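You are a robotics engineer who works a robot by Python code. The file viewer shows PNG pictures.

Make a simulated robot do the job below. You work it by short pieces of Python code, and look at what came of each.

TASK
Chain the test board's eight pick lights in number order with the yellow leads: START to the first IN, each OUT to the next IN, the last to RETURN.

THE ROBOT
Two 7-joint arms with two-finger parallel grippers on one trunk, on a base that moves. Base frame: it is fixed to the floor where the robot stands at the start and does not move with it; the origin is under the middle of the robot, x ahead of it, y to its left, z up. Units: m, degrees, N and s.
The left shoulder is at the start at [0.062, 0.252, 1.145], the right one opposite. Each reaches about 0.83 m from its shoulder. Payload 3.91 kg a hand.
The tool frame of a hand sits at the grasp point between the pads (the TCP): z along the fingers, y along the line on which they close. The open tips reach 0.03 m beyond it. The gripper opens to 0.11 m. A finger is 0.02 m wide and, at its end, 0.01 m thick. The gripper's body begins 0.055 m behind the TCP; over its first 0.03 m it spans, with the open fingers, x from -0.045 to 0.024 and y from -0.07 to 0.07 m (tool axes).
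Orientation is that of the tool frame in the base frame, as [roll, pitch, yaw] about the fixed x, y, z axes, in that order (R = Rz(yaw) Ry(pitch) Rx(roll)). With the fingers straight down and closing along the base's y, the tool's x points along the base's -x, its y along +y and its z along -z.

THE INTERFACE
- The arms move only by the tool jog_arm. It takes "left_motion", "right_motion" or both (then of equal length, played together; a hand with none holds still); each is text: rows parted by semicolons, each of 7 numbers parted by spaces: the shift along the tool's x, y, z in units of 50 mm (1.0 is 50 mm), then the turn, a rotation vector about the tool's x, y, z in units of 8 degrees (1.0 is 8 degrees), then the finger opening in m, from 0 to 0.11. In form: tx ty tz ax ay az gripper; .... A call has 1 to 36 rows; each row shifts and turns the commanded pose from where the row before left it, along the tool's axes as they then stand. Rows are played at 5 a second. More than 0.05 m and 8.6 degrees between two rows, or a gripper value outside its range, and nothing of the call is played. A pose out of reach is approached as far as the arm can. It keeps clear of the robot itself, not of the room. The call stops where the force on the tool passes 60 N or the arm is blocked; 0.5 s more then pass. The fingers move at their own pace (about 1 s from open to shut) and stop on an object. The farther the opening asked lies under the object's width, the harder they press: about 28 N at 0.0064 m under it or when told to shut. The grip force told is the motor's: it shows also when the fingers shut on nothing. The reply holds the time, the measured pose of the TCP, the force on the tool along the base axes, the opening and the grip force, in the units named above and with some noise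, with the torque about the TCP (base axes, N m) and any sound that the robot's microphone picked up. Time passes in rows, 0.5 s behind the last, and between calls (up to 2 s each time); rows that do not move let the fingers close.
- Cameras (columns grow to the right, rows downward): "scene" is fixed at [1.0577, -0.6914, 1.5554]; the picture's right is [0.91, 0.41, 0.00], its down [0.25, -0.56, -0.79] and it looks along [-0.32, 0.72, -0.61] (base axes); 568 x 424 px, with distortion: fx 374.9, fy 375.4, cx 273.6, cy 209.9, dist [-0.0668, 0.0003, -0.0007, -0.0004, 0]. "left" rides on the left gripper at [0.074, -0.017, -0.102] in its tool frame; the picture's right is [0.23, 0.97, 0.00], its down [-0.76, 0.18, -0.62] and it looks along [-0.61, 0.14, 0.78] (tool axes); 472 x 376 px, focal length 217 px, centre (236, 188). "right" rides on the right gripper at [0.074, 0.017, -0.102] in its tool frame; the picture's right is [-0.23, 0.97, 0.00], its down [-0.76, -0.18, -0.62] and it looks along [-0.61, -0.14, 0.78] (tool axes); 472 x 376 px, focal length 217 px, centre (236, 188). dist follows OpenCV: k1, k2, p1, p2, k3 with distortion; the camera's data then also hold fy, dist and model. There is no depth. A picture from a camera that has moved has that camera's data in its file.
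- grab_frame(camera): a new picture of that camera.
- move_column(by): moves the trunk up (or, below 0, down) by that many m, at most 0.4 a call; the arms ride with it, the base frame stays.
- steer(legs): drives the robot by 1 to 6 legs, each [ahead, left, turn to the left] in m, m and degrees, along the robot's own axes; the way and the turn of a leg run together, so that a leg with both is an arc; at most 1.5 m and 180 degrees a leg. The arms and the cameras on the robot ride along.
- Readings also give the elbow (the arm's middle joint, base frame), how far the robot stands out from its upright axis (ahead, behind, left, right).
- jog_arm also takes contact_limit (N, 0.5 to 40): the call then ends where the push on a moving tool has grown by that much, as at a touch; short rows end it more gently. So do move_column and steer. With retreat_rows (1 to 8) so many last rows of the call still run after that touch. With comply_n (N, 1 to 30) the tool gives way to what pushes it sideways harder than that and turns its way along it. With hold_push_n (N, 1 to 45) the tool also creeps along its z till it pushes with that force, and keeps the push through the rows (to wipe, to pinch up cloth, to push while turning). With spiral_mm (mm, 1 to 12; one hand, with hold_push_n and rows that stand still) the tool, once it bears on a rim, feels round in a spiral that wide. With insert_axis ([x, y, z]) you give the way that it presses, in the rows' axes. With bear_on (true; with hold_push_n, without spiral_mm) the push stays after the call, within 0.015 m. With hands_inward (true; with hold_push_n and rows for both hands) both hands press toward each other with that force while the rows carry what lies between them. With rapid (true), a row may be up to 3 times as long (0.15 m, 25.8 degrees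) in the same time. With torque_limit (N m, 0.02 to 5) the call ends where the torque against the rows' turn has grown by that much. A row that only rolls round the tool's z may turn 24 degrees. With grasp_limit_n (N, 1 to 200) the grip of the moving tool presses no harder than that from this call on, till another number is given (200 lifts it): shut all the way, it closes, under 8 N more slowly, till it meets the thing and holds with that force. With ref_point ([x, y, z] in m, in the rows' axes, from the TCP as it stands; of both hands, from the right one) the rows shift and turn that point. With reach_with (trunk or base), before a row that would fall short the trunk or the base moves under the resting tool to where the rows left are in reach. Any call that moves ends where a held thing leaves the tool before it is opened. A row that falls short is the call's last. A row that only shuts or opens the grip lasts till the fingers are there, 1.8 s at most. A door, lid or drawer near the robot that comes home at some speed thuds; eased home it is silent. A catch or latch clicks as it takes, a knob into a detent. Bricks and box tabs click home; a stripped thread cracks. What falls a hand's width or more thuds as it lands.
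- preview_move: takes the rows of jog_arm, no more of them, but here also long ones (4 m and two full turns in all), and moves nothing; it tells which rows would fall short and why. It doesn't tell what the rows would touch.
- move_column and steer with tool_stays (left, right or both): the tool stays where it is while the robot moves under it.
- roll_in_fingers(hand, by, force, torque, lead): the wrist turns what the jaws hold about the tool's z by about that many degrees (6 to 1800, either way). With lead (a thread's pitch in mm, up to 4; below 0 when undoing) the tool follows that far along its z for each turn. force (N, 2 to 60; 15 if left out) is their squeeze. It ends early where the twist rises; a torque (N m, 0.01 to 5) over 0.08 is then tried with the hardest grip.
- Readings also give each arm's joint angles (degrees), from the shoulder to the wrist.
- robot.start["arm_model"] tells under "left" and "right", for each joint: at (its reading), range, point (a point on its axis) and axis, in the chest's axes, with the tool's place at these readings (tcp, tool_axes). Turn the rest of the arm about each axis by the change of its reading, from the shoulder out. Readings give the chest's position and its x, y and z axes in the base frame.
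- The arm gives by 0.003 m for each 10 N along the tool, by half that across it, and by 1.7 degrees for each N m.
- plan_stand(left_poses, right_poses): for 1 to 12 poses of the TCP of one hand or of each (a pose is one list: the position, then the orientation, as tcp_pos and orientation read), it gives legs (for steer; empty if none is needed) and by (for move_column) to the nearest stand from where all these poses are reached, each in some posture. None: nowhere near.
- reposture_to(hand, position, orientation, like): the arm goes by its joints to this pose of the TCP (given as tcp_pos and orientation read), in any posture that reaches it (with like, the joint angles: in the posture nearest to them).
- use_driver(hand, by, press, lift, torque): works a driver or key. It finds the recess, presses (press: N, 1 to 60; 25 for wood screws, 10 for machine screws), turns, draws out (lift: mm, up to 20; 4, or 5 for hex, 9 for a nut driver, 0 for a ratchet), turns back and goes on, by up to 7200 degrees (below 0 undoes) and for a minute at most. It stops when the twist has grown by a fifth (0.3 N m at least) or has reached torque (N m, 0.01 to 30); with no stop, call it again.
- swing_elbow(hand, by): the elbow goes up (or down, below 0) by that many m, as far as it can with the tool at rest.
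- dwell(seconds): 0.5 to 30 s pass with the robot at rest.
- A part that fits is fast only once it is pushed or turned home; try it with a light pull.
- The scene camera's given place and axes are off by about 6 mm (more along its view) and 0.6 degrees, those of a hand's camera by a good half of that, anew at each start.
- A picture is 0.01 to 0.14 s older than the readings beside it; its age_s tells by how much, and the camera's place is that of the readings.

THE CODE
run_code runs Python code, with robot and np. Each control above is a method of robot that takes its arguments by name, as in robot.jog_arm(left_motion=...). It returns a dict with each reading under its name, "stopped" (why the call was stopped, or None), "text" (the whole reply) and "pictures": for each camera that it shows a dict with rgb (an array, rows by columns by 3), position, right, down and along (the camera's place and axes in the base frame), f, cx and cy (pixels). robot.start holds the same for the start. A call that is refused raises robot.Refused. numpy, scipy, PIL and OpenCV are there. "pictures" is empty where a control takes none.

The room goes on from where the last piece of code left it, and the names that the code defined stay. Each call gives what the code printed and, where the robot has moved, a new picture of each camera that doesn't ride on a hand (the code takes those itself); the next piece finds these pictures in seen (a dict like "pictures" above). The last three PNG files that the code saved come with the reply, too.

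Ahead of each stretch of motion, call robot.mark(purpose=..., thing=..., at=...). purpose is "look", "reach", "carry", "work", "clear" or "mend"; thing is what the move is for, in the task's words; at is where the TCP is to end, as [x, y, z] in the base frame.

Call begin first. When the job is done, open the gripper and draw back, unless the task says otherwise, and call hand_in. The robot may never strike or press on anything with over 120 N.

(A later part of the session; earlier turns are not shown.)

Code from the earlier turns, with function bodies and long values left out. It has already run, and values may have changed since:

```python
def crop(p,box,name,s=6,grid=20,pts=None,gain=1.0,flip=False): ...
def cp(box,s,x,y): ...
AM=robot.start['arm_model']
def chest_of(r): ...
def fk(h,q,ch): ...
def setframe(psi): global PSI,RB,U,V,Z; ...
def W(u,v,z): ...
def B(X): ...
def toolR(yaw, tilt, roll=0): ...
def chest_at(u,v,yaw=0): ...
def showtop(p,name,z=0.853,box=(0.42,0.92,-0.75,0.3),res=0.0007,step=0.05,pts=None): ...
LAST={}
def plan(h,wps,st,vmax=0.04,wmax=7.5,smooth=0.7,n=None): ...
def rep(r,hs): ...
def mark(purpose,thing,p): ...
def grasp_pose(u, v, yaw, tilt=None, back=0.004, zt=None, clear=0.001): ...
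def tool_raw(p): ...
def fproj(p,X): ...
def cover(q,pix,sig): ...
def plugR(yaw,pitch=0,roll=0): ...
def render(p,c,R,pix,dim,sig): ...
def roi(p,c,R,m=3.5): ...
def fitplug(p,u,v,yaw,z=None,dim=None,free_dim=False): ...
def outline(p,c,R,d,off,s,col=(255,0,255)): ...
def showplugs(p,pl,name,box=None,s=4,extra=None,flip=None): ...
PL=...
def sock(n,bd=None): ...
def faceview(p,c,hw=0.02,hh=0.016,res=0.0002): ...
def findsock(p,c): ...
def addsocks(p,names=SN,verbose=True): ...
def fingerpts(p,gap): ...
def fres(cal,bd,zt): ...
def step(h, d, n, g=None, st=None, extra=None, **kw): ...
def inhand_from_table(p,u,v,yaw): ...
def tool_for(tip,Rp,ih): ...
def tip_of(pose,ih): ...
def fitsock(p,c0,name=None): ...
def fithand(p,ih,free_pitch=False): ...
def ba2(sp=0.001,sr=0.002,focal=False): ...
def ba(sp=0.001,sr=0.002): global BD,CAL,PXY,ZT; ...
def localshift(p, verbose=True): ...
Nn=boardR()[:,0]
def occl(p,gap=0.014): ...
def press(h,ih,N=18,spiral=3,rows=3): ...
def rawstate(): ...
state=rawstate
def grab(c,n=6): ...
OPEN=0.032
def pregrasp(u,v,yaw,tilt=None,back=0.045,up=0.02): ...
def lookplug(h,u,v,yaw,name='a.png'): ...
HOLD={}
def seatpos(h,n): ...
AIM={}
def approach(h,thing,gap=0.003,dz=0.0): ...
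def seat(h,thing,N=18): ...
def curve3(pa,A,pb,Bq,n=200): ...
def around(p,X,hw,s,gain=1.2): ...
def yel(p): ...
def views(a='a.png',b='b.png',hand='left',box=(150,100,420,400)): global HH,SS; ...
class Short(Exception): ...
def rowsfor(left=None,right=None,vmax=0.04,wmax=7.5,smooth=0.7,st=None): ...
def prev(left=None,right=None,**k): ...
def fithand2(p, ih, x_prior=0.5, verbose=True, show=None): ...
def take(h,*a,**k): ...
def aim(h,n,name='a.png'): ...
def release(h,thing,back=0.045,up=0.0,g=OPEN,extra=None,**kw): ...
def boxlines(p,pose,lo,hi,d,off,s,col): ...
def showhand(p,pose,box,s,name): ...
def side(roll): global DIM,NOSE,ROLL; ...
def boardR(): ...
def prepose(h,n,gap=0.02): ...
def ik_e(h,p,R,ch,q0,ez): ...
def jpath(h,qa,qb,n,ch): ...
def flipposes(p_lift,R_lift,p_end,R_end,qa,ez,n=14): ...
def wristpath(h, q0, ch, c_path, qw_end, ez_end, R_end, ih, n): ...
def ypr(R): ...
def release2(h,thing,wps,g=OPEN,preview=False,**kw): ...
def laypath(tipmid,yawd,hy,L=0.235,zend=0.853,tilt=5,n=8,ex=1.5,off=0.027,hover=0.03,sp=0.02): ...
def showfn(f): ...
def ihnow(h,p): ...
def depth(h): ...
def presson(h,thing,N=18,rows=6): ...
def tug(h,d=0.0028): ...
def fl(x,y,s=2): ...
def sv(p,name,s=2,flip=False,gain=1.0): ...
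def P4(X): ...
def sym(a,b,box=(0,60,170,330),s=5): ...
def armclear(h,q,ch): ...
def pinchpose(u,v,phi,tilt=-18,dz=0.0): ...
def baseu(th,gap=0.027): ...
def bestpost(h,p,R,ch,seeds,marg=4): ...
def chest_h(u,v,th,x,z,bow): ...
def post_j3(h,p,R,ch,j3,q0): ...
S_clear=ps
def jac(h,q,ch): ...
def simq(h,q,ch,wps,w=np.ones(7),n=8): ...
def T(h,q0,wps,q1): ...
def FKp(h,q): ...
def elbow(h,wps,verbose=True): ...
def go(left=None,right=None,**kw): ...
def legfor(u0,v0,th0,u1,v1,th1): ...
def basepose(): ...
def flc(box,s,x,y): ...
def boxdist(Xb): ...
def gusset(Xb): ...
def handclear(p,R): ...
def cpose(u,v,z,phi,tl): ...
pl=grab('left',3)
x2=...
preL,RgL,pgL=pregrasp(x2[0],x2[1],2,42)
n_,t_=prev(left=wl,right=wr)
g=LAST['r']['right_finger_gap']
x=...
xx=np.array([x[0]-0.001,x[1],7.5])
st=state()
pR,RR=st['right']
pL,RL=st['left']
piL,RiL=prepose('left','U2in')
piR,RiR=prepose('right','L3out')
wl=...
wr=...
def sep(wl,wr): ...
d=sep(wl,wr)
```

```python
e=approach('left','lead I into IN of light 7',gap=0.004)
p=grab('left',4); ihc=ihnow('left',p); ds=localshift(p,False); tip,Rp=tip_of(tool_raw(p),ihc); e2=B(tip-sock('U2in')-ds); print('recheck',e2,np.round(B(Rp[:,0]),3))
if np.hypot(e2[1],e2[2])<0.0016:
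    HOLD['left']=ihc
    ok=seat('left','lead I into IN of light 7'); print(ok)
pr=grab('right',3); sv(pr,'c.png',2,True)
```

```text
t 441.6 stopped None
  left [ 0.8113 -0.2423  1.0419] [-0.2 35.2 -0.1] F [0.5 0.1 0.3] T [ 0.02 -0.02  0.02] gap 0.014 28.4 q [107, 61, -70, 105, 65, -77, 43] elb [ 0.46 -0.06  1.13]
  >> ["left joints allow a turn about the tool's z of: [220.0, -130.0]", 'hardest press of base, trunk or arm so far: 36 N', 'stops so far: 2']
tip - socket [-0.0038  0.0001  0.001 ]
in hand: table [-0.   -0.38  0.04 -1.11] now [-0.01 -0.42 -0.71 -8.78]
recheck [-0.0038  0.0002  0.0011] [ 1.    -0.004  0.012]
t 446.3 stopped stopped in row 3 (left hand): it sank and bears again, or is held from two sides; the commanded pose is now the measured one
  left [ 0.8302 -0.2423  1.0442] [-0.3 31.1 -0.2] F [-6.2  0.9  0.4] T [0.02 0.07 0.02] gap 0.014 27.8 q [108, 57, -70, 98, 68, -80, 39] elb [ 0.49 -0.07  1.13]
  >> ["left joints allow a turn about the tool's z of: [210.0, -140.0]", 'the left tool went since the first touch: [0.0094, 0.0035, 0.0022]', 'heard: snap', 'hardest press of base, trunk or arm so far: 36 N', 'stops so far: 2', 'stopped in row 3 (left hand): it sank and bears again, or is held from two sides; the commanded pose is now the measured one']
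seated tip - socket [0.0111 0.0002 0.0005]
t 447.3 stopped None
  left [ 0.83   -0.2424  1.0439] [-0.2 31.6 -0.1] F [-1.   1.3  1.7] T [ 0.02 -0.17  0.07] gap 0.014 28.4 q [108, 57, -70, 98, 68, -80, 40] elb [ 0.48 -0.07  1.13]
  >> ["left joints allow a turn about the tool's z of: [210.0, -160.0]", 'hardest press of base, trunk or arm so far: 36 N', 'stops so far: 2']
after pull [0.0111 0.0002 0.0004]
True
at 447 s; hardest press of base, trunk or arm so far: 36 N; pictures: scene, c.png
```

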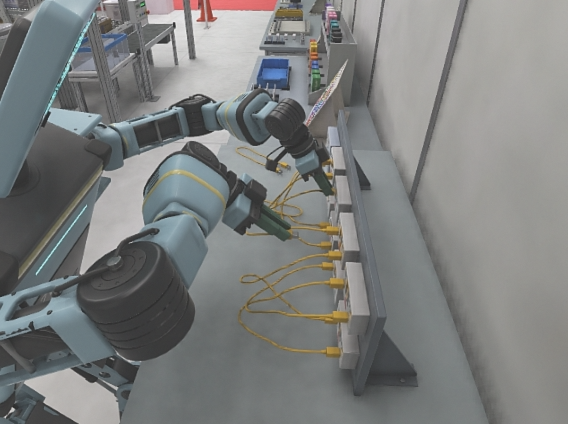

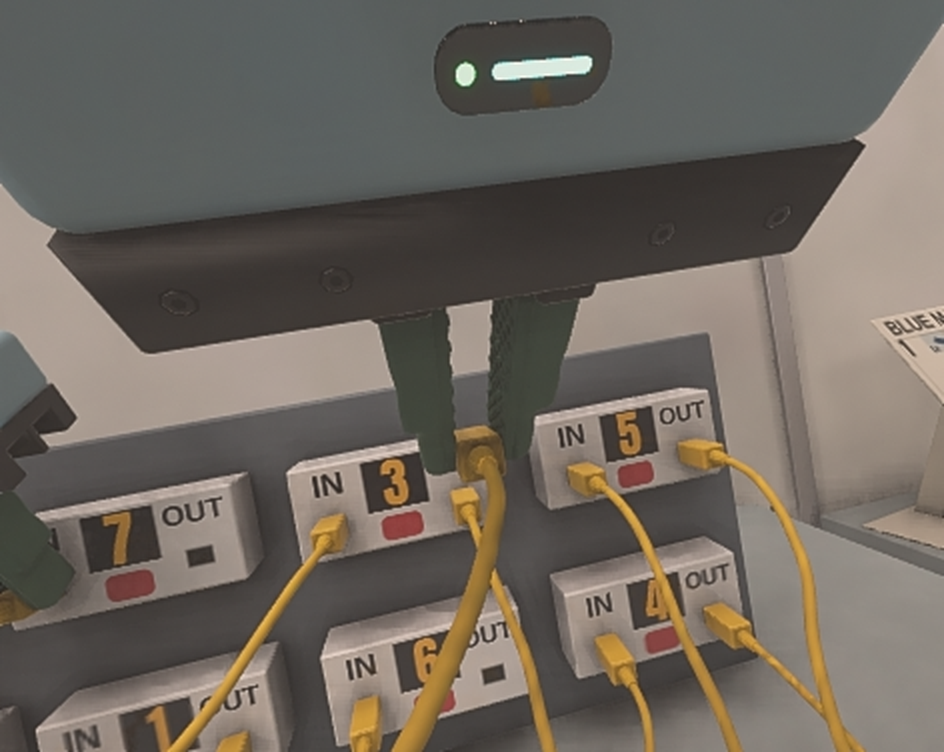

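```python
r=step('left',-Nn*0.0016,1,extra=[(np.zeros(3),0.0)]*2,contact_limit=9); print('after pull',depth('left'))
st=state(); pL,RL=st['left']
wps=[(pL-RL[:,2]*0.05,RL,OPEN,0.02),(W(0.75,-0.18,1.14),toolR(-20,35),OPEN),(W(0.68,-0.06,1.12),toolR(-55,35),OPEN)]
elbow('left',wps)
release2('left','lead I',wps)
ps=grab('scene',4); crop(ps,(220,200,360,370),'a.png',s=6,grid=20)
plc=grab('left',4); sv(plc,'b.png',2,True)
showfn(curve3)
```

```text
t 448.1 stopped None
  left [ 0.8298 -0.2424  1.0437] [-0.1 32.  -0.2] F [4.6 0.7 1.9] T [ 0.05 -0.32  0.07] gap 0.014 28.0 q [108, 57, -70, 99, 68, -79, 40] elb [ 0.48 -0.07  1.13]
  >> ["left joints allow a turn about the tool's z of: [210.0, -160.0]", 'hardest press of base, trunk or arm so far: 36 N', 'stops so far: 2']
after pull [0.0111 0.0003 0.0005]
  forecast left lowest elbow over bench 1.14 end q [108, 85, -59, 85, 115, -91, -50] elbow [ 0.33 -0.01  1.16]
t 451.9 stopped None
  left [ 0.6777 -0.0585  1.1201] [-55.2  34.5  -0.8] F [-0.4  0.5  0.5] T [ 0.01 -0.    0.  ] gap 0.0318 0.0 q [105, 84, -55, 84, 115, -93, -49] elb [ 0.34 -0.01  1.16]
  >> ["left joints allow a turn about the tool's z of: [120.0, -220.0]", 'hardest press of base, trunk or arm so far: 36 N', 'stops so far: 2']
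== curve3 (pa, A, pb, Bq, n=200)

 
 np array + NULL|self Bq float call2 ->Bq np r_ 0 np cumsum + NULL|self np linalg norm + NULL|self np diff + NULL|self Bq 0 ('axis',) call2 1 ('axis',) call2 call1 build_tuple [] ->s np linspace + NULL|self 0 s -1 [] n call3 ->t 
 np c_ np interp + NULL|self t, s Bq None None build_slice 0 build_tuple [] call3 np interp + NULL|self t, s Bq None None build_slice 1 build_tuple [] call3 build_tuple [] ->Bd, Bd get_iter q swap build_list swap get_iter to L2 ->q ray + NULL pb build_list q list_extend call6 call0 list_append to L1 end_for ->rb_ ->q build_list ->out 
 A get_iter extended_arg to L14 ->q 
 ray + NULL pa build_list q list_extend call6 call0 unpack_sequence ->o, w np array + NULL|self rb_ get_iter o2 w2 swap build_list swap get_iter to L5 unpack_sequence ->o2, w2 np dot + NULL|self o2, o - np cross + NULL|self w, w2 call2 call2 np linalg norm + NULL|self np cross + NULL|self w, w2 call2 call1 / list_append to L4 end_for swap ->w2 ->o2 call1 ->e 
 list + NULL np nonzero + NULL|self e 1 None binary_slice e None -1 binary_slice * 0 < call1 0 [] call1 copy to_bool to L6 np abs + NULL|self e call1 argmin + NULL|self call0 build_list ->ii 
 ii get_iter i swap build_list swap get_iter to L8 ->i B + NULL tri + NULL pa build_list q list_extend call6 pb build_list Bd i [] list_extend call6 build_list call1 0 [] call1 list_append to L7 end_for ->Xs ->i Xs get_iter X swap build_list swap get_iter to L13 ->X 0.83 X 2 [] swap copy bool(<) to L11 1.1 bool(<) to L10 to L9 to L12 to L9 X round + NULL|self 3 call1 tolist + NULL|self call0 list_append to L9 end_for ->Xs ->X 
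 out append + NULL|self Xs call1 extended_arg to L3 
 end_for 
 out return_value 
 swap 
 swap ->q reraise 
 swap 
 swap ->w2 ->o2 reraise 
 swap 
 swap ->i reraise 
 swap 
 swap ->X reraise
at 452 s; hardest press of base, trunk or arm so far: 36 N; pictures: scene, a.png, b.png
```

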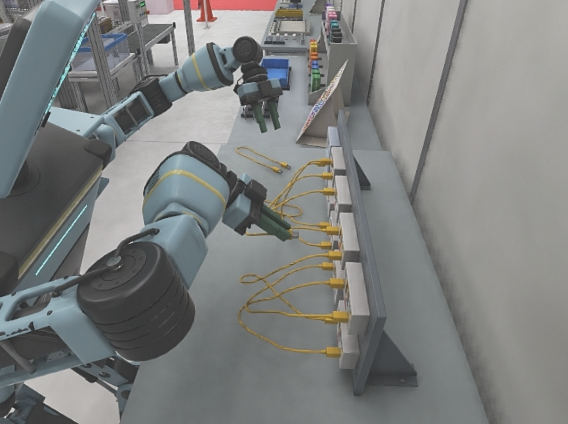

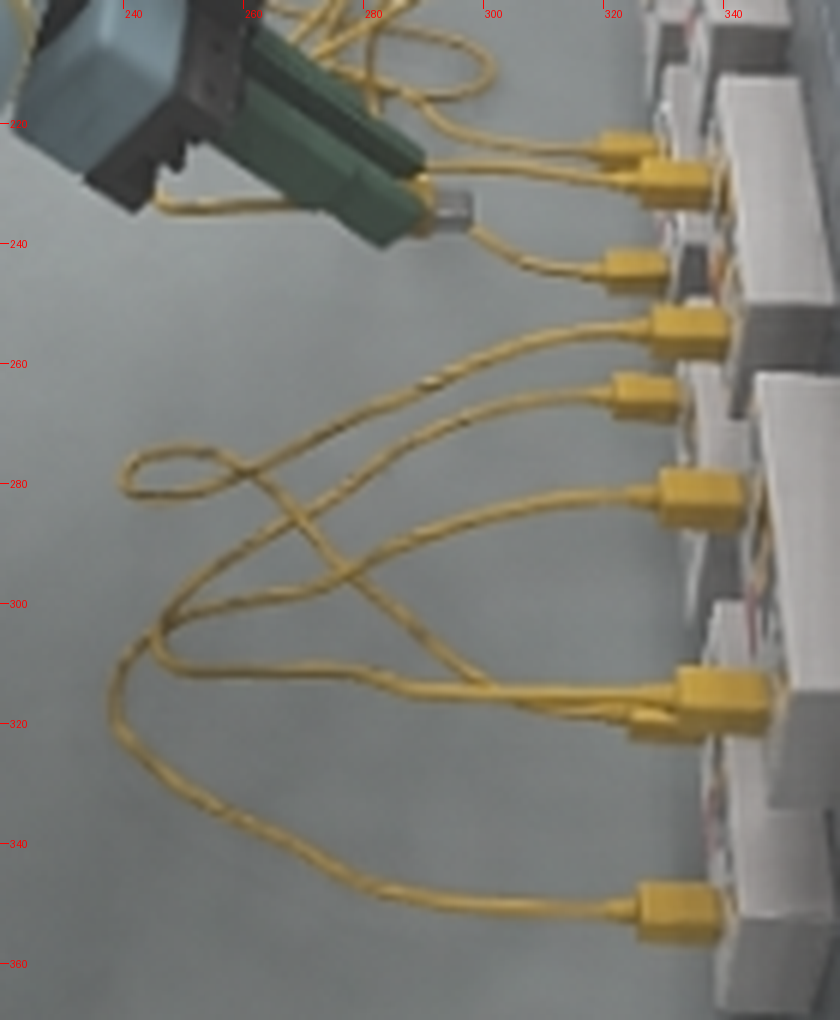

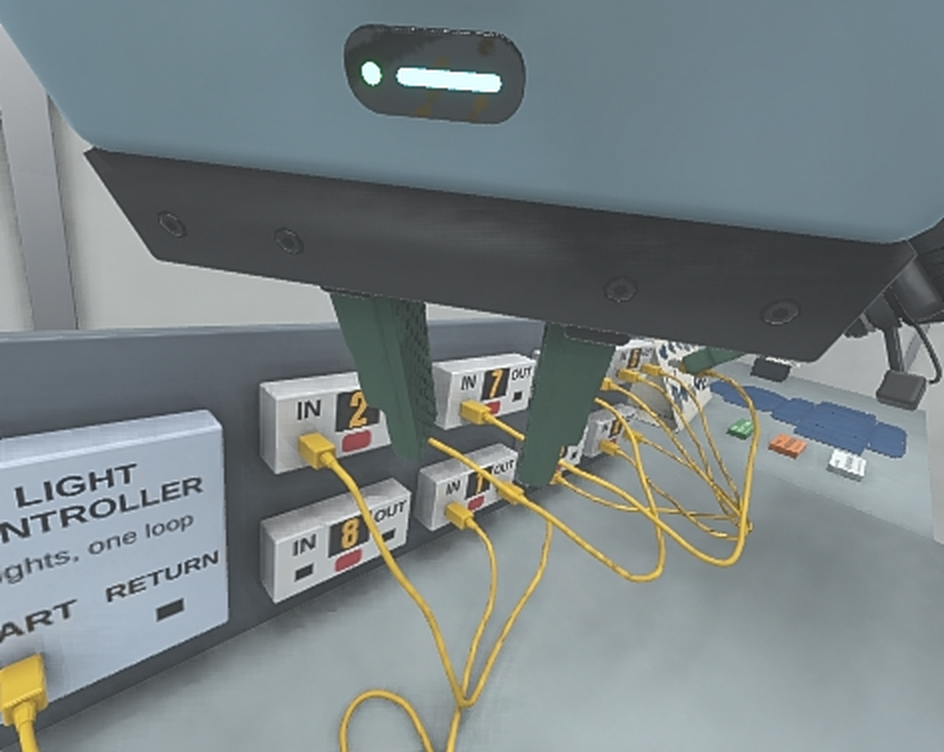

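```python
bx=(220,200,360,370)
def tr(Asc,Bl):
    A=[cp(bx,6,*a) for a in Asc]; Bq=[fl(*b) for b in Bl]
    for o in curve3(ps,A,pl,Bq): print('  ',o)
print('link 4 upper'); tr([(630,328),(520,340),(430,385),(340,425),(250,475),(190,495),(130,485)],[(165,430),(230,470),(290,525),(350,580),(400,625),(422,665),(421,690)])
print('link 4 lower'); tr([(135,460),(200,450),(250,475),(300,520),(400,615),(490,685)],[(418,700),(380,720),(345,705),(323,665),(318,620),(295,560),(265,520)])
print('link 6'); tr([(610,393),(500,402),(400,447),(300,515),(220,565),(165,620)],[(45,690),(100,710),(200,707),(260,680),(325,660),(400,633),(432,605),(436,590)])
print('link 5 upper'); tr([(640,495),(520,510),(400,550),(300,595),(200,610),(150,640)],[(262,392),(310,430),(360,490),(385,550),(400,600),(430,630)])
```

```text
link 4 upper
   [[0.823, -0.47, 1.017]]
   [[0.787, -0.469, 1.009]]
   [[0.758, -0.474, 0.99]]
   [[0.727, -0.476, 0.97]]
   [[0.696, -0.48, 0.947]]
   [[0.674, -0.481, 0.936]]
   [[0.651, -0.47, 0.927]]
link 4 lower
   [[0.65, -0.45, 0.919]]
   [[0.673, -0.441, 0.916]]
   [[0.693, -0.451, 0.914]]
   [[0.713, -0.469, 0.912]]
   [[0.751, -0.505, 0.905]]
   [[0.783, -0.53, 0.9]]
link 6
   [[0.826, -0.395, 0.905]]
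   [[0.787, -0.399, 0.906]]
   [[0.749, -0.421, 0.901]]
   [[0.712, -0.46, 0.904]]
   [[0.685, -0.487, 0.906]]
   [[0.668, -0.515, 0.908]]
link 5 upper
   [[0.823, -0.545, 1.019]]
   [[0.787, -0.542, 1.006]]
   [[0.75, -0.54, 0.982]]
   [[0.717, -0.534, 0.949]]
   [[0.681, -0.514, 0.913]]
   [[0.663, -0.516, 0.898]]
at 452 s; hardest press of base, trunk or arm so far: 36 N; pictures: none, as the robot has not moved
```

```python
p=grab('right',4); HOLD['right']=ihnow('right',p)
piR,RiR=prepose('right','L3out'); print(np.round(B(piR),3),ypr(RiR))
aimp=piR-Z*0.005
wr=[(W(0.715,-0.415,1.03),RiR,0,0.02),(W(0.72,-0.405,0.945),RiR,0,0.018),(W(0.763,-0.425,0.937),RiR,0,0.012),(W(0.783,-0.46,0.929),RiR,0,0.01),(aimp,RiR,0,0.007)]
elbow('right',wr+[(piR+Nn*0.035,toolR(0,46))]); n_,t_=prev(right=wr); print(n_,t_)
if 'every row' in t_:
    mark('carry','lead I to OUT of light 6',piR)
    r=go(right=wr)
    aim('right','L3out','a.png'); print(AIM.get('rightok'))
    sv(AIM['right'][2],'b.png',2,True)
    ps=grab('scene',3); crop(ps,(200,170,370,370),'c.png',s=5,grid=50)
```

```text
in hand: table [-0.02  0.55  0.31 -1.15] now [ -0.02   0.12  -1.18 -10.11]
[ 0.797 -0.47   0.93 ] [-0.3 41.5  0. ]
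  forecast right lowest elbow over bench 1.14 end q [115, -10, -106, 67, -132, 70, -88] elbow [ 0.6  -0.75  1.14]
23 every row is in reach
t 457.3 stopped None
  right [ 0.7963 -0.469   0.9253] [-0.4 41.4  0.2] F [-0.9 -0.7 -0.7] T [ 0.01 -0.04 -0.05] gap 0.0139 27.7 q [107, -7, -93, 74, -140, 82, -93] elb [ 0.6  -0.77  1.09]
  >> ["right joints allow a turn about the tool's z of: [280.0, -90.0]", 'hardest press of base, trunk or arm so far: 36 N', 'stops so far: 2']
in hand: table [-0.02  0.55  0.31 -1.15] now [-0.02  0.5   0.27 -1.47]
socket shift v,z mm [-0.06 -0.7 ] sd [0.06 0.06] rms 0.041 hi/lo 121 46
tip - socket [-0.0207 -0.0004 -0.0082] socket - model [ 0.  -0.1 -0.7]
True
at 457 s; hardest press of base, trunk or arm so far: 36 N; pictures: scene, a.png, b.png, c.png
```

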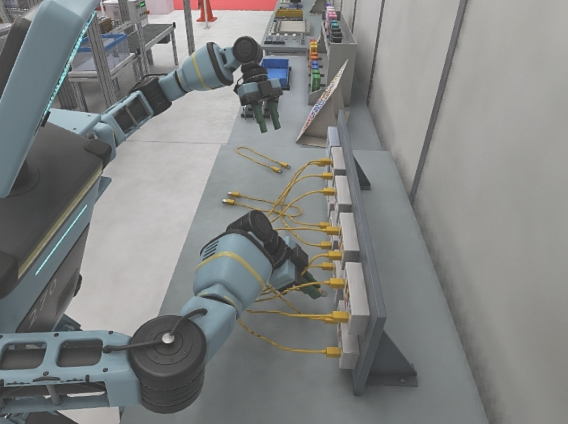

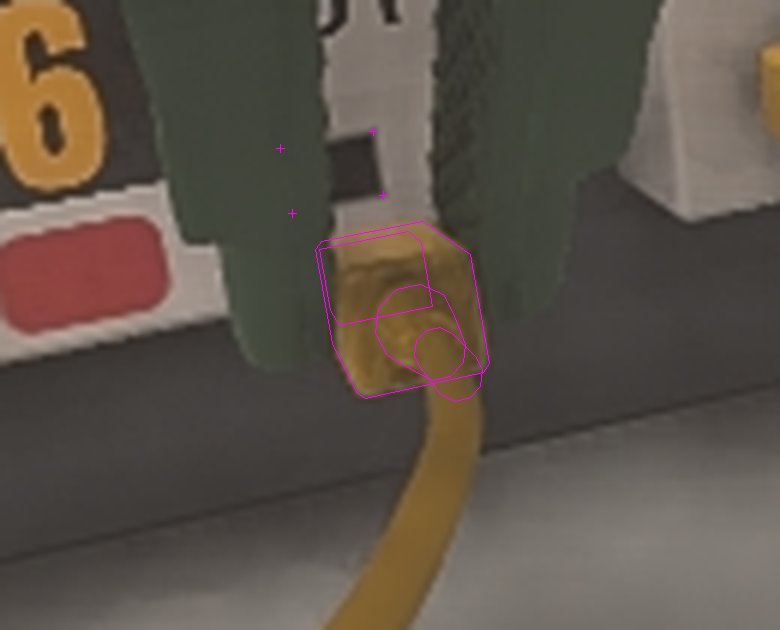

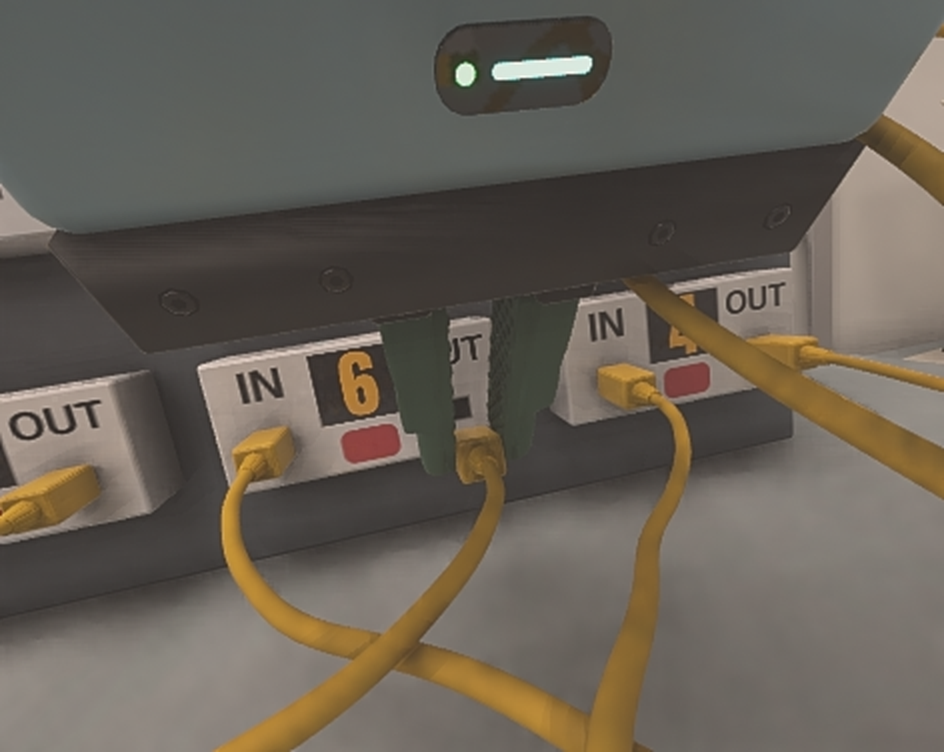

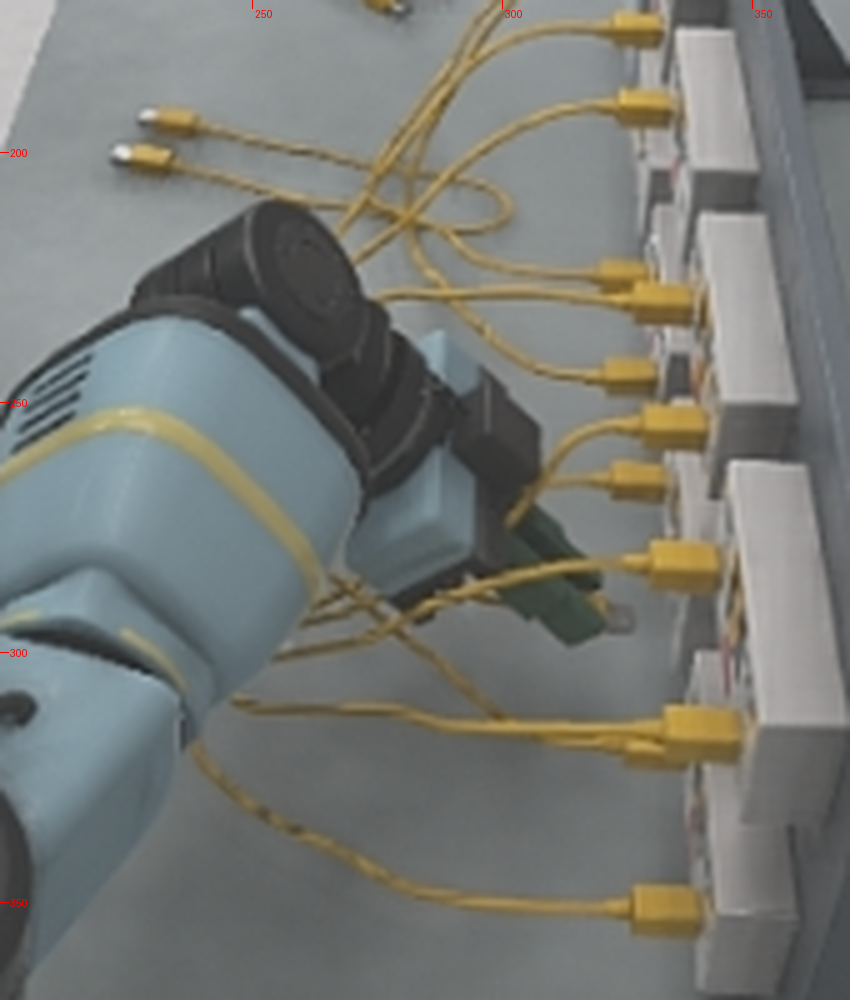

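```python
e=approach('right','lead I into OUT of light 6',gap=0.004)
ps=grab('scene',3); crop(ps,(270,220,370,330),'c.png',s=9,grid=50)
if np.hypot(e[1],e[2])<0.002:
    ok=seat('right','lead I into OUT of light 6'); print(ok)
ps=grab('scene',3); crop(ps,(270,220,370,330),'b.png',s=9,grid=50)
```

```text
t 458.4 stopped None
  right [ 0.8085 -0.4689  0.9273] [-0.2 50.5 -0.1] F [-1.5 -0.1 -0.5] T [ 0.01 -0.04 -0.01] gap 0.0139 28.3 q [107, -8, -97, 75, -148, 80, -88] elb [ 0.6  -0.76  1.09]
  >> ["right joints allow a turn about the tool's z of: [270.0, -100.0]", 'hardest press of base, trunk or arm so far: 36 N', 'stops so far: 2']
tip - socket [-0.004   0.0001  0.0004]
t 462.5 stopped stopped in row 3 (right hand): it sank and bears again, or is held from two sides; the commanded pose is now the measured one
  right [ 0.8243 -0.4693  0.9279] [-0.3 50.5  0.3] F [-2.8 -1.   0. ] T [ 0.   -0.14 -0.03] gap 0.0139 28.1 q [107, -8, -97, 71, -148, 78, -89] elb [ 0.6  -0.76  1.1 ]
  >> ["right joints allow a turn about the tool's z of: [270.0, -90.0]", 'the right tool went since the first touch: [0.0088, 0.0034, 0.0001]', 'heard: snap', 'hardest press of base, trunk or arm so far: 36 N', 'stops so far: 2', 'stopped in row 3 (right hand): it sank and bears again, or is held from two sides; the commanded pose is now the measured one']
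seated tip - socket [ 0.0113 -0.0001  0.0011]
t 463.4 stopped None
  right [ 0.8242 -0.4693  0.9277] [-0.5 50.6  0.2] F [1.5 1.2 2.6] T [ 0.01 -0.23 -0.02] gap 0.0139 27.8 q [107, -8, -97, 71, -148, 78, -89] elb [ 0.6  -0.76  1.1 ]
  >> ["right joints allow a turn about the tool's z of: [270.0, -90.0]", 'hardest press of base, trunk or arm so far: 36 N', 'stops so far: 2']
after pull [0.0108 0.0004 0.0011]
True
at 463 s; hardest press of base, trunk or arm so far: 36 N; pictures: scene, c.png, b.png
```

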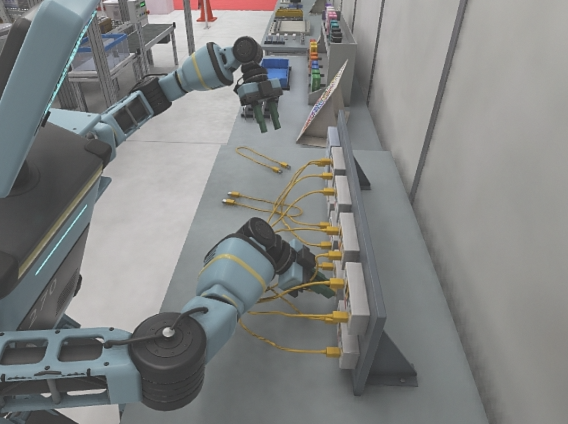

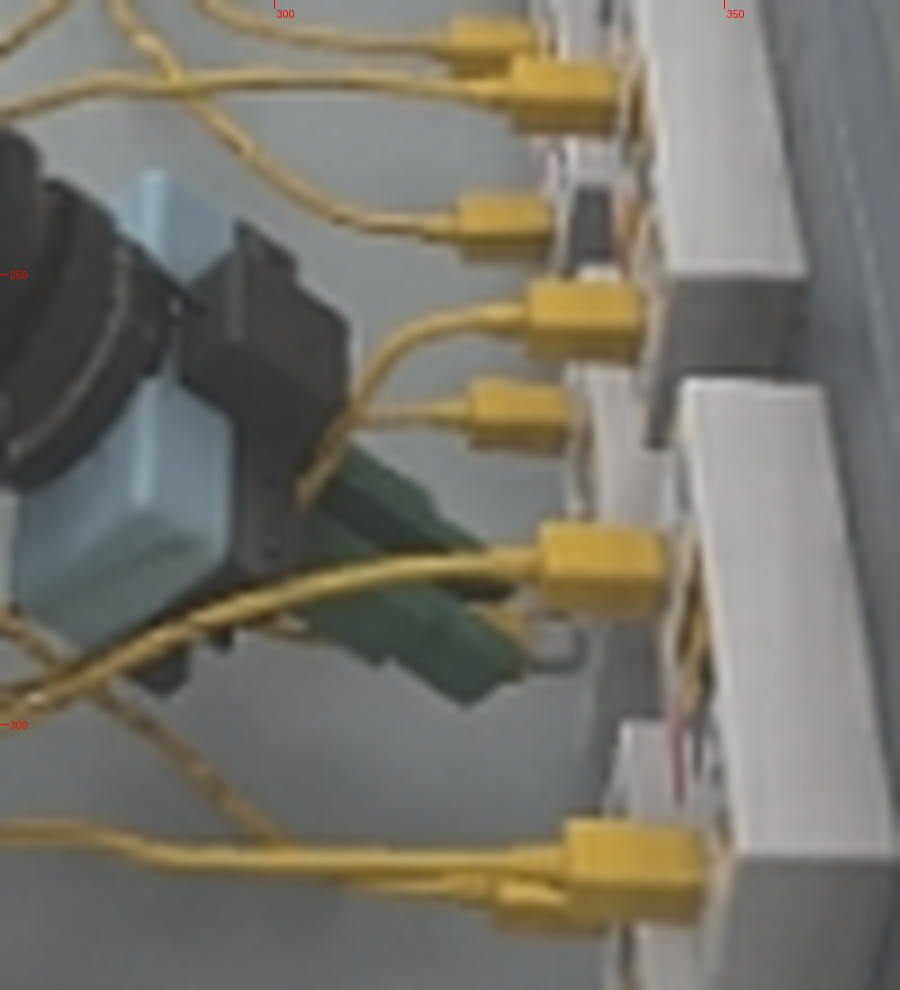

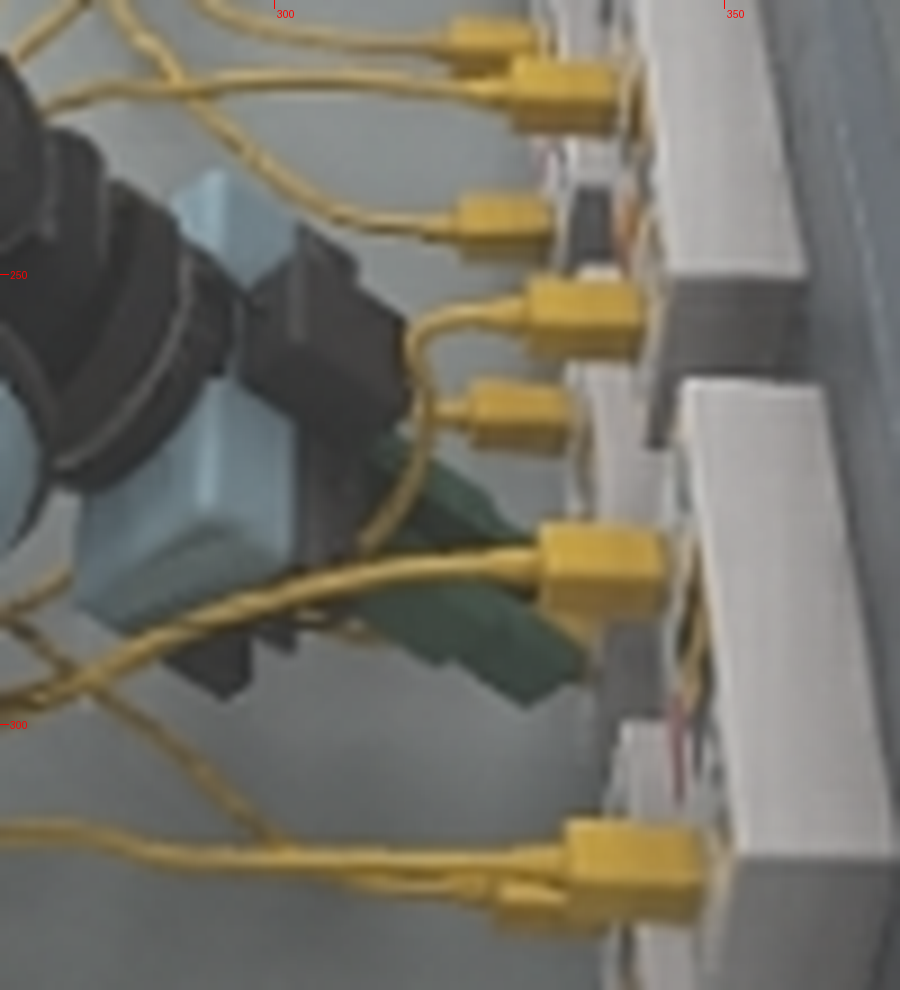

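```python
st=state(); pR,RR=st['right']
wps=[(pR-RR[:,2]*0.04,RR,0.028,0.012),(W(0.745,-0.462,0.985),toolR(0,49),0.028,0.02),(W(0.69,-0.46,1.10),toolR(-15,40),OPEN,0.03)]
elbow('right',wps)
release2('right','lead I',wps,g=0.028)
ps=grab('scene',5); crop(ps,(200,130,380,370),'a.png',s=4,grid=40)
showtop(ps,'b.png',z=0.846,box=(0.42,0.92,-0.45,0.32),res=0.0007)
for nm,g_ in dict(C1=(0.568,-0.03,166),C2=(0.558,-0.073,166),A1=(0.722,0.161,-39),A2=(0.694,0.128,-39)).items():
    xx,rm=fitplug(ps,*g_); PL[nm]=xx; print(nm,xx,rm)
```

```text
forecast right lowest elbow over bench 1.10 end q [123, -14, -80, 84, -123, 112, -77] elbow [ 0.59 -0.73  1.19]
t 467.3 stopped None
  right [ 0.6894 -0.4594  1.1013] [-14.8  39.3  -0.4] F [ 0.1 -0.  -1. ] T [-0.   -0.04  0.04] gap 0.032 0.0 q [125, -14, -82, 83, -119, 110, -76] elb [ 0.59 -0.74  1.21]
  >> ["right joints allow a turn about the tool's z of: [250.0, 0.0]", 'hardest press of base, trunk or arm so far: 36 N', 'stops so far: 2']
C1 [  0.505    0.0622 131.691 ] 0.318
C2 [  0.5051   0.0622 131.6828] 0.318
A1 [ 0.7213  0.1615 44.6916] 0.32
A2 [  0.6973   0.1281 -32.8711] 0.168
at 467 s; hardest press of base, trunk or arm so far: 36 N; pictures: scene, a.png, b.png
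```

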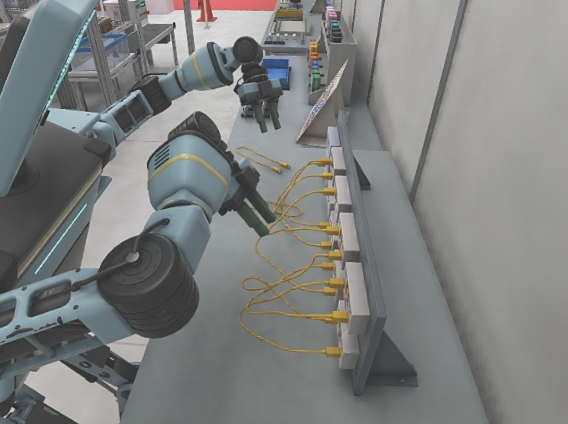

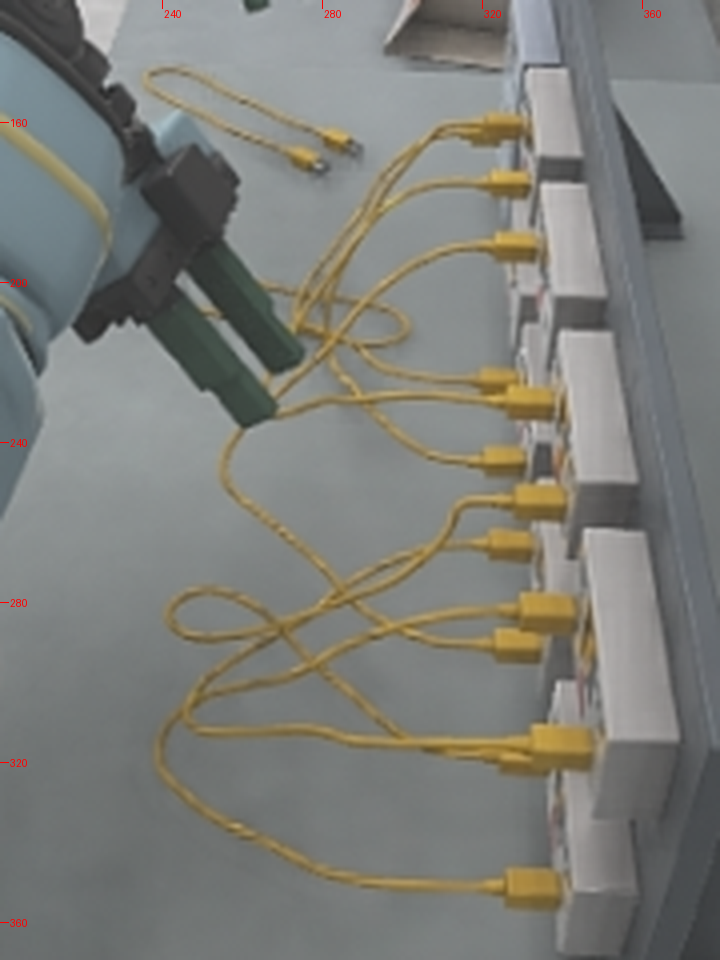

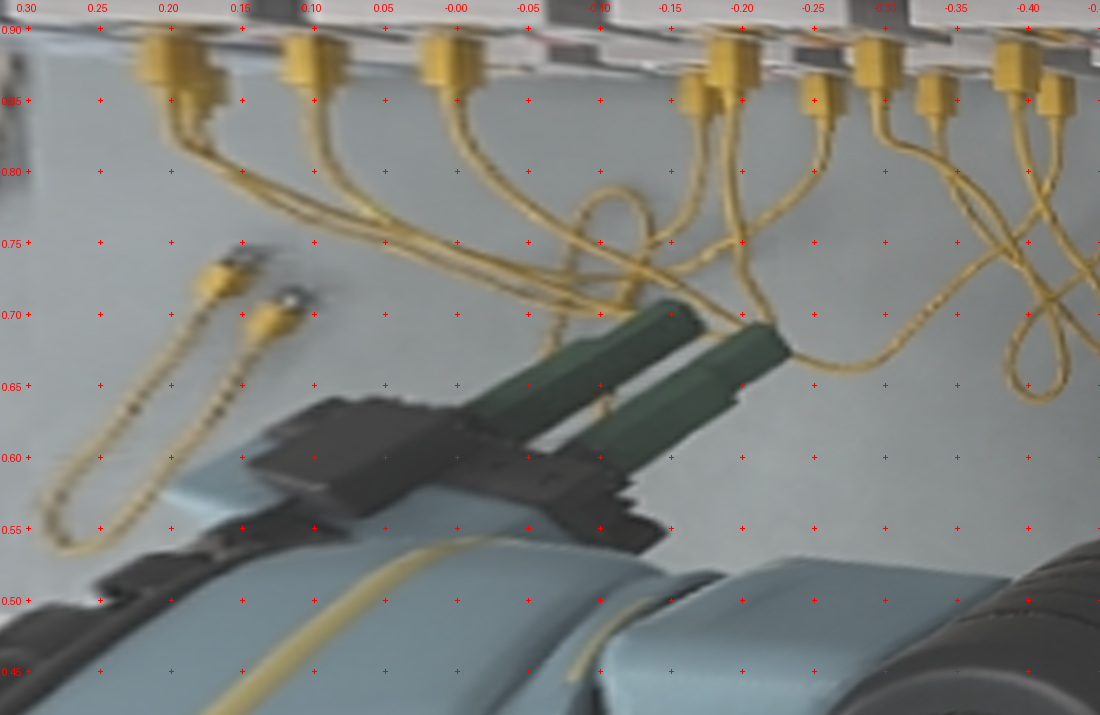

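```python
for nm,g_ in dict(C1=(0.568,-0.03,166),C2=(0.558,-0.073,166)).items():
    xx,rm=fitplug(S_clear,*g_); PL[nm]=xx; print(nm,xx,rm)
PL['A1']=np.array([0.722,0.161,-39.]); PL['A2']=np.array([0.694,0.128,-39.])
st=state(); r=LAST['r']; u0,v0,t0=basepose()
def drive(h,q,pose,b0,b1,n=12):
    for k in np.linspace(0,1,n+1)[1:]:
        b=np.array(b0)+(np.array(b1)-np.array(b0))*k; ch_=chest_at(*b); q=simq(h,q,ch_,[pose])[-1][0]
    return q,ch_
def show(h,q,ch_,wps,lab):
    o=simq(h,q,ch_,wps); Q=np.array([a for a,b in o]); rg=np.array(AM[h]['range'])
    m=np.minimum(Q-rg[:,0],rg[:,1]-Q).min(0); p_,R_,_=fk(h,Q[-1],ch_)
    print('  ',lab,np.round(Q[-1]).astype(int),'margins',np.round(m).astype(int),'elb',np.round(o[-1][1],2),'low',round(min(b[2] for a,b in o),2),'err',round(float(np.linalg.norm(p_-wps[-1][0])),3)); return Q[-1]
for bv in (-0.12,-0.2,-0.28):
    print(bv)
    qL,ch_=drive('left',np.array(r['left_joint angles']),st['left'],(u0,v0,t0),(0.218,bv,0)); qR,_=drive('right',np.array(r['right_joint angles']),st['right'],(u0,v0,t0),(0.218,bv,0))
    pre,Rg,pg=pregrasp(0.568,-0.03,170,48)
    qL=show('left',qL,ch_,[(W(0.64,-0.04,1.06),toolR(-125,38)),(pre+Z*0.03,Rg),(pg,Rg)],'left C1')
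    qL=show('left',qL,ch_,[(W(0.575,0.12,0.89),toolR(165,48))],'left aside')
    pre,Rg,pg=pregrasp(0.558,-0.073,-170,30)
    qR=show('right',qR,ch_,[(W(0.62,-0.25,1.08),toolR(-100,30)),(pre+Z*0.05,Rg),(pg,Rg)],'right C2')
    qL=show('left',qL,ch_,[(W(0.56,0.12,1.0),toolR(175,45)),(W(0.62,0.06,1.04),toolR(-90,45)),(W(0.70,0.0,1.0),toolR(-10,48)),(W(0.72,-0.03,0.93),toolR(0,48)),(W(0.825,-0.093,0.927),toolR(0,45))],'left L1in')
    qR=show('right',qR,ch_,[(W(0.55,-0.1,1.0),toolR(-170,30)),(W(0.62,-0.2,1.06),toolR(-90,30)),(W(0.72,-0.27,1.09),toolR(-10,30)),(W(0.83,-0.319,1.044),toolR(0,26))],'right U2out')
```

```text
C1 [  0.5734  -0.0344 163.7323] 0.197
C2 [  0.5635  -0.0755 161.0351] 0.191
-0.12
   left C1 [ 101   19  -95   86  117 -105 -120] margins [52 40 52 25 40  2 52] elb [0.59 0.21 1.06] low 1.06 err 0.0
   left aside [ 104   42  -96  101  113 -111 -131] margins [66 44 51 43 47  4 41] elb [0.54 0.33 1.09] low 1.06 err 0.0
   right C2 [ 120   -2 -114   86  -53   76   65] margins [28 21 33 11 50  2 69] elb [ 0.61 -0.33  1.16] low 1.16 err 0.0
   left L1in [109  17 -96  95  38 -77  88] margins [46 40 47  5 29  2 44] elb [0.6  0.2  1.11] low 1.09 err 0.0
   right U2out [ 130   39  -98   96 -101   76 -121] margins [31 22 34 26 62  5 51] elb [ 0.55 -0.56  1.21] low 1.17 err 0.0
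-0.2
   left C1 [ 105   30 -100   93  118 -104 -126] margins [54 52 47 23 39  3 46] elb [0.57 0.2  1.08] low 1.07 err 0.0
   left aside [ 109   52 -102  102  110 -112 -142] margins [61 56 45 42 47  3 30] elb [0.51 0.3  1.11] low 1.08 err 0.0
   right C2 [ 117  -16 -113   68  -51   80   64] margins [29  7 34 12 50  2 82] elb [ 0.59 -0.34  1.14] low 1.14 err 0.0
   left L1in [ 118   28 -107  103   41  -68   92] margins [32 51 34  4 25  2 32] elb [0.59 0.18 1.15] low 1.12 err 0.0
   right U2out [ 130   28  -98   91 -101   77 -114] margins [31  9 35 33 62  4 58] elb [ 0.58 -0.58  1.22] low 1.15 err 0.0
-0.28
   left C1 [ 109   41 -107   96  117 -104 -135] margins [53 62 40 24 38  2 37] elb [0.55 0.17 1.11] low 1.09 err 0.0
   left aside [ 114   59 -110   98  106 -113 -155] margins [56 66 37 45 48  2 17] elb [0.47 0.24 1.13] low 1.11 err 0.0
   right C2 [117 -22 -91  44 -60 109  60] margins [30  1 45 16 50  2 92] elb [ 0.58 -0.38  1.15] low 1.15 err 0.148
   left L1in [ 130   36 -123  108   42  -56   96] margins [11 57 14  6 22  2 19] elb [0.56 0.15 1.2 ] low 1.14 err 0.0
   right U2out [ 131   15  -99   84 -100   77 -110] margins [30  2 40 44 64  2 62] elb [ 0.6  -0.59  1.23] low 1.15 err 0.0
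at 467 s; hardest press of base, trunk or arm so far: 36 N; pictures: none, as the robot has not moved
```

```python
pre,Rg,pg=pregrasp(0.571,-0.033,174,49)
mark('reach','first plug of lead C',pg)
r=robot.steer(legs=[legfor(u0,v0,t0,0.218,-0.125,0)],tool_stays='both'); LAST['r']=r; rep(r,['left','right']); print(basepose())
ps=grab('scene',4); sv(ps,'a.png',2)
```

```text
t 476.9 stopped None
  left [ 0.6796 -0.0659  1.1209] [-54.8  34.6  -0.7] F [-0.5  0.1 -0.2] T [-0.01 -0.02 -0.02] gap 0.0318 0.0 q [118, 38, -68, 119, 88, -78, 27] elb [0.56 0.31 1.17]
  right [ 0.6907 -0.4653  1.1005] [-15.   39.3  -0.2] F [0.4 0.4 0.1] T [-0.03  0.03  0.01] gap 0.032 0.1 q [119, 70, -73, 132, -114, 94, -108] elb [ 0.42 -0.69  1.17]
  >> ['hardest press of base, trunk or arm so far: 36 N', 'stops so far: 2']
(np.float64(0.2171642908081664), np.float64(-0.1293800633706219), np.float64(-0.10000000000000142))
at 477 s; hardest press of base, trunk or arm so far: 36 N; pictures: scene, a.png
```

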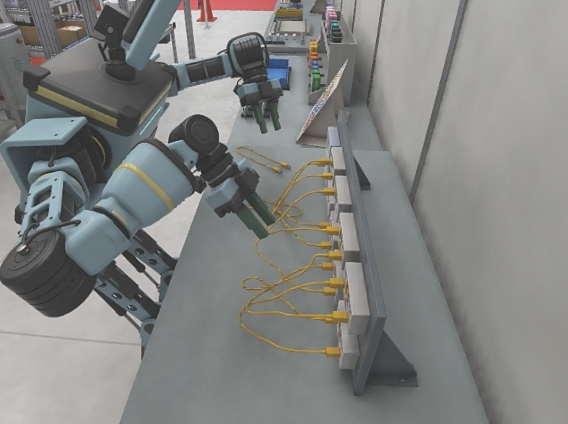

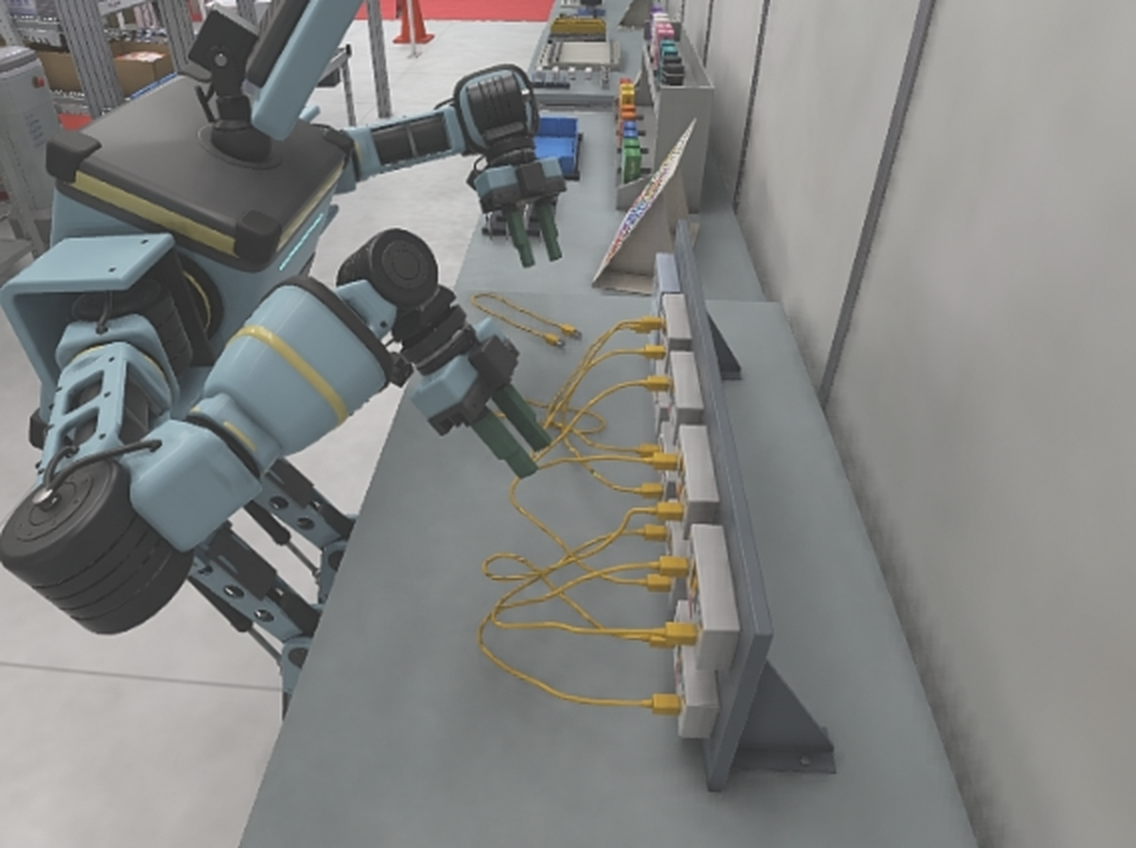

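```python
c1=np.array([0.571,-0.033,164.])
for tg,hy in [(50,174),(48,174),(50,180),(46,174)]:
    pg,Rg=grasp_pose(c1[0],c1[1],hy,tg,0.004)
    pre,Rpre_,_=pregrasp(c1[0],c1[1],hy,43,back=0.035,up=0.022)
    wl=[(W(0.625,-0.04,1.04),toolR(-125,34),OPEN),(pre+Z*0.035,toolR(-178,38),OPEN),(pre,Rpre_,OPEN)]
    full=wl+[(pg,Rg,OPEN),(pg+Z*0.02,Rg,OPEN),(W(0.585,0.125,0.885),toolR(172,tg-3),OPEN)]
    z_,o=elbow('left',full); print(tg,hy,np.round(B(pre),3),prev(left=full))
ch=chest_of(LAST['r']); print([round(float(armclear('left',q_,ch)[0]),2) for q_,e_ in o[::4]])
```

```text
forecast left lowest elbow over bench 1.02 end q [97, 45, -88, 98, 111, -113, -129] elbow [0.52 0.33 1.07]
50 174 [ 0.614 -0.037  0.917] (27, 'every row is in reach')
  forecast left lowest elbow over bench 1.02 end q [96, 46, -86, 100, 109, -113, -128] elbow [0.52 0.34 1.07]
48 174 [ 0.614 -0.037  0.917] (27, 'every row is in reach')
  forecast left lowest elbow over bench 1.01 end q [98, 45, -89, 98, 111, -113, -129] elbow [0.52 0.33 1.07]
50 180 [ 0.614 -0.033  0.917] (27, 'every row is in reach')
  forecast left lowest elbow over bench 1.02 end q [95, 46, -84, 101, 107, -113, -128] elbow [0.52 0.34 1.06]
46 174 [ 0.614 -0.037  0.917] (27, 'every row is in reach')
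[0.25, 0.23, 0.21, 0.19, 0.17, 0.14, 0.11, 0.1, 0.09, 0.1, 0.11, 0.11]
at 477 s; hardest press of base, trunk or arm so far: 36 N; pictures: scene
```

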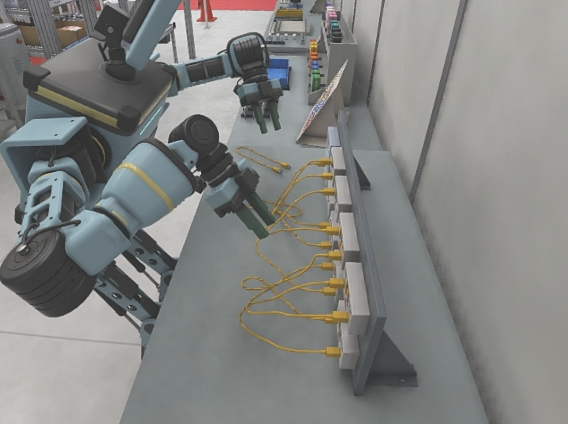

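```python
pg,Rg=grasp_pose(c1[0],c1[1],174,50,0.004)
mark('reach','first plug of lead C',pg)
r=go(left=wl)
pic,x,rms=lookplug('left',*c1)
x2,rms2=fitplug(pic,0.561,-0.075,163); print('C2',x2,rms2)
sv(pic,'b.png',2,True)
elbow('left',[(pg,Rg,OPEN)])
```

```text
t 481.4 stopped None
  left [ 0.6144 -0.0363  0.9172] [173.9  43.    0.1] F [ 0.6 -0.3 -0.7] T [0.01 0.03 0.01] gap 0.0318 0.1 q [105, 22, -91, 88, 118, -105, -116] elb [0.59 0.22 1.09]
  >> ["left joints allow a turn about the tool's z of: [60.0, -320.0]", 'hardest press of base, trunk or arm so far: 36 N', 'stops so far: 2']
plug [  0.5682  -0.0315 166.4752] rms 0.069 shift mm [-2.8  1.5]
C2 [  0.5576  -0.074  166.6205] 0.063
  forecast left lowest elbow over bench 1.06 end q [99, 21, -94, 85, 119, -105, -119] elbow [0.59 0.21 1.06]
at 481 s; hardest press of base, trunk or arm so far: 36 N; pictures: scene, a.png, b.png
```

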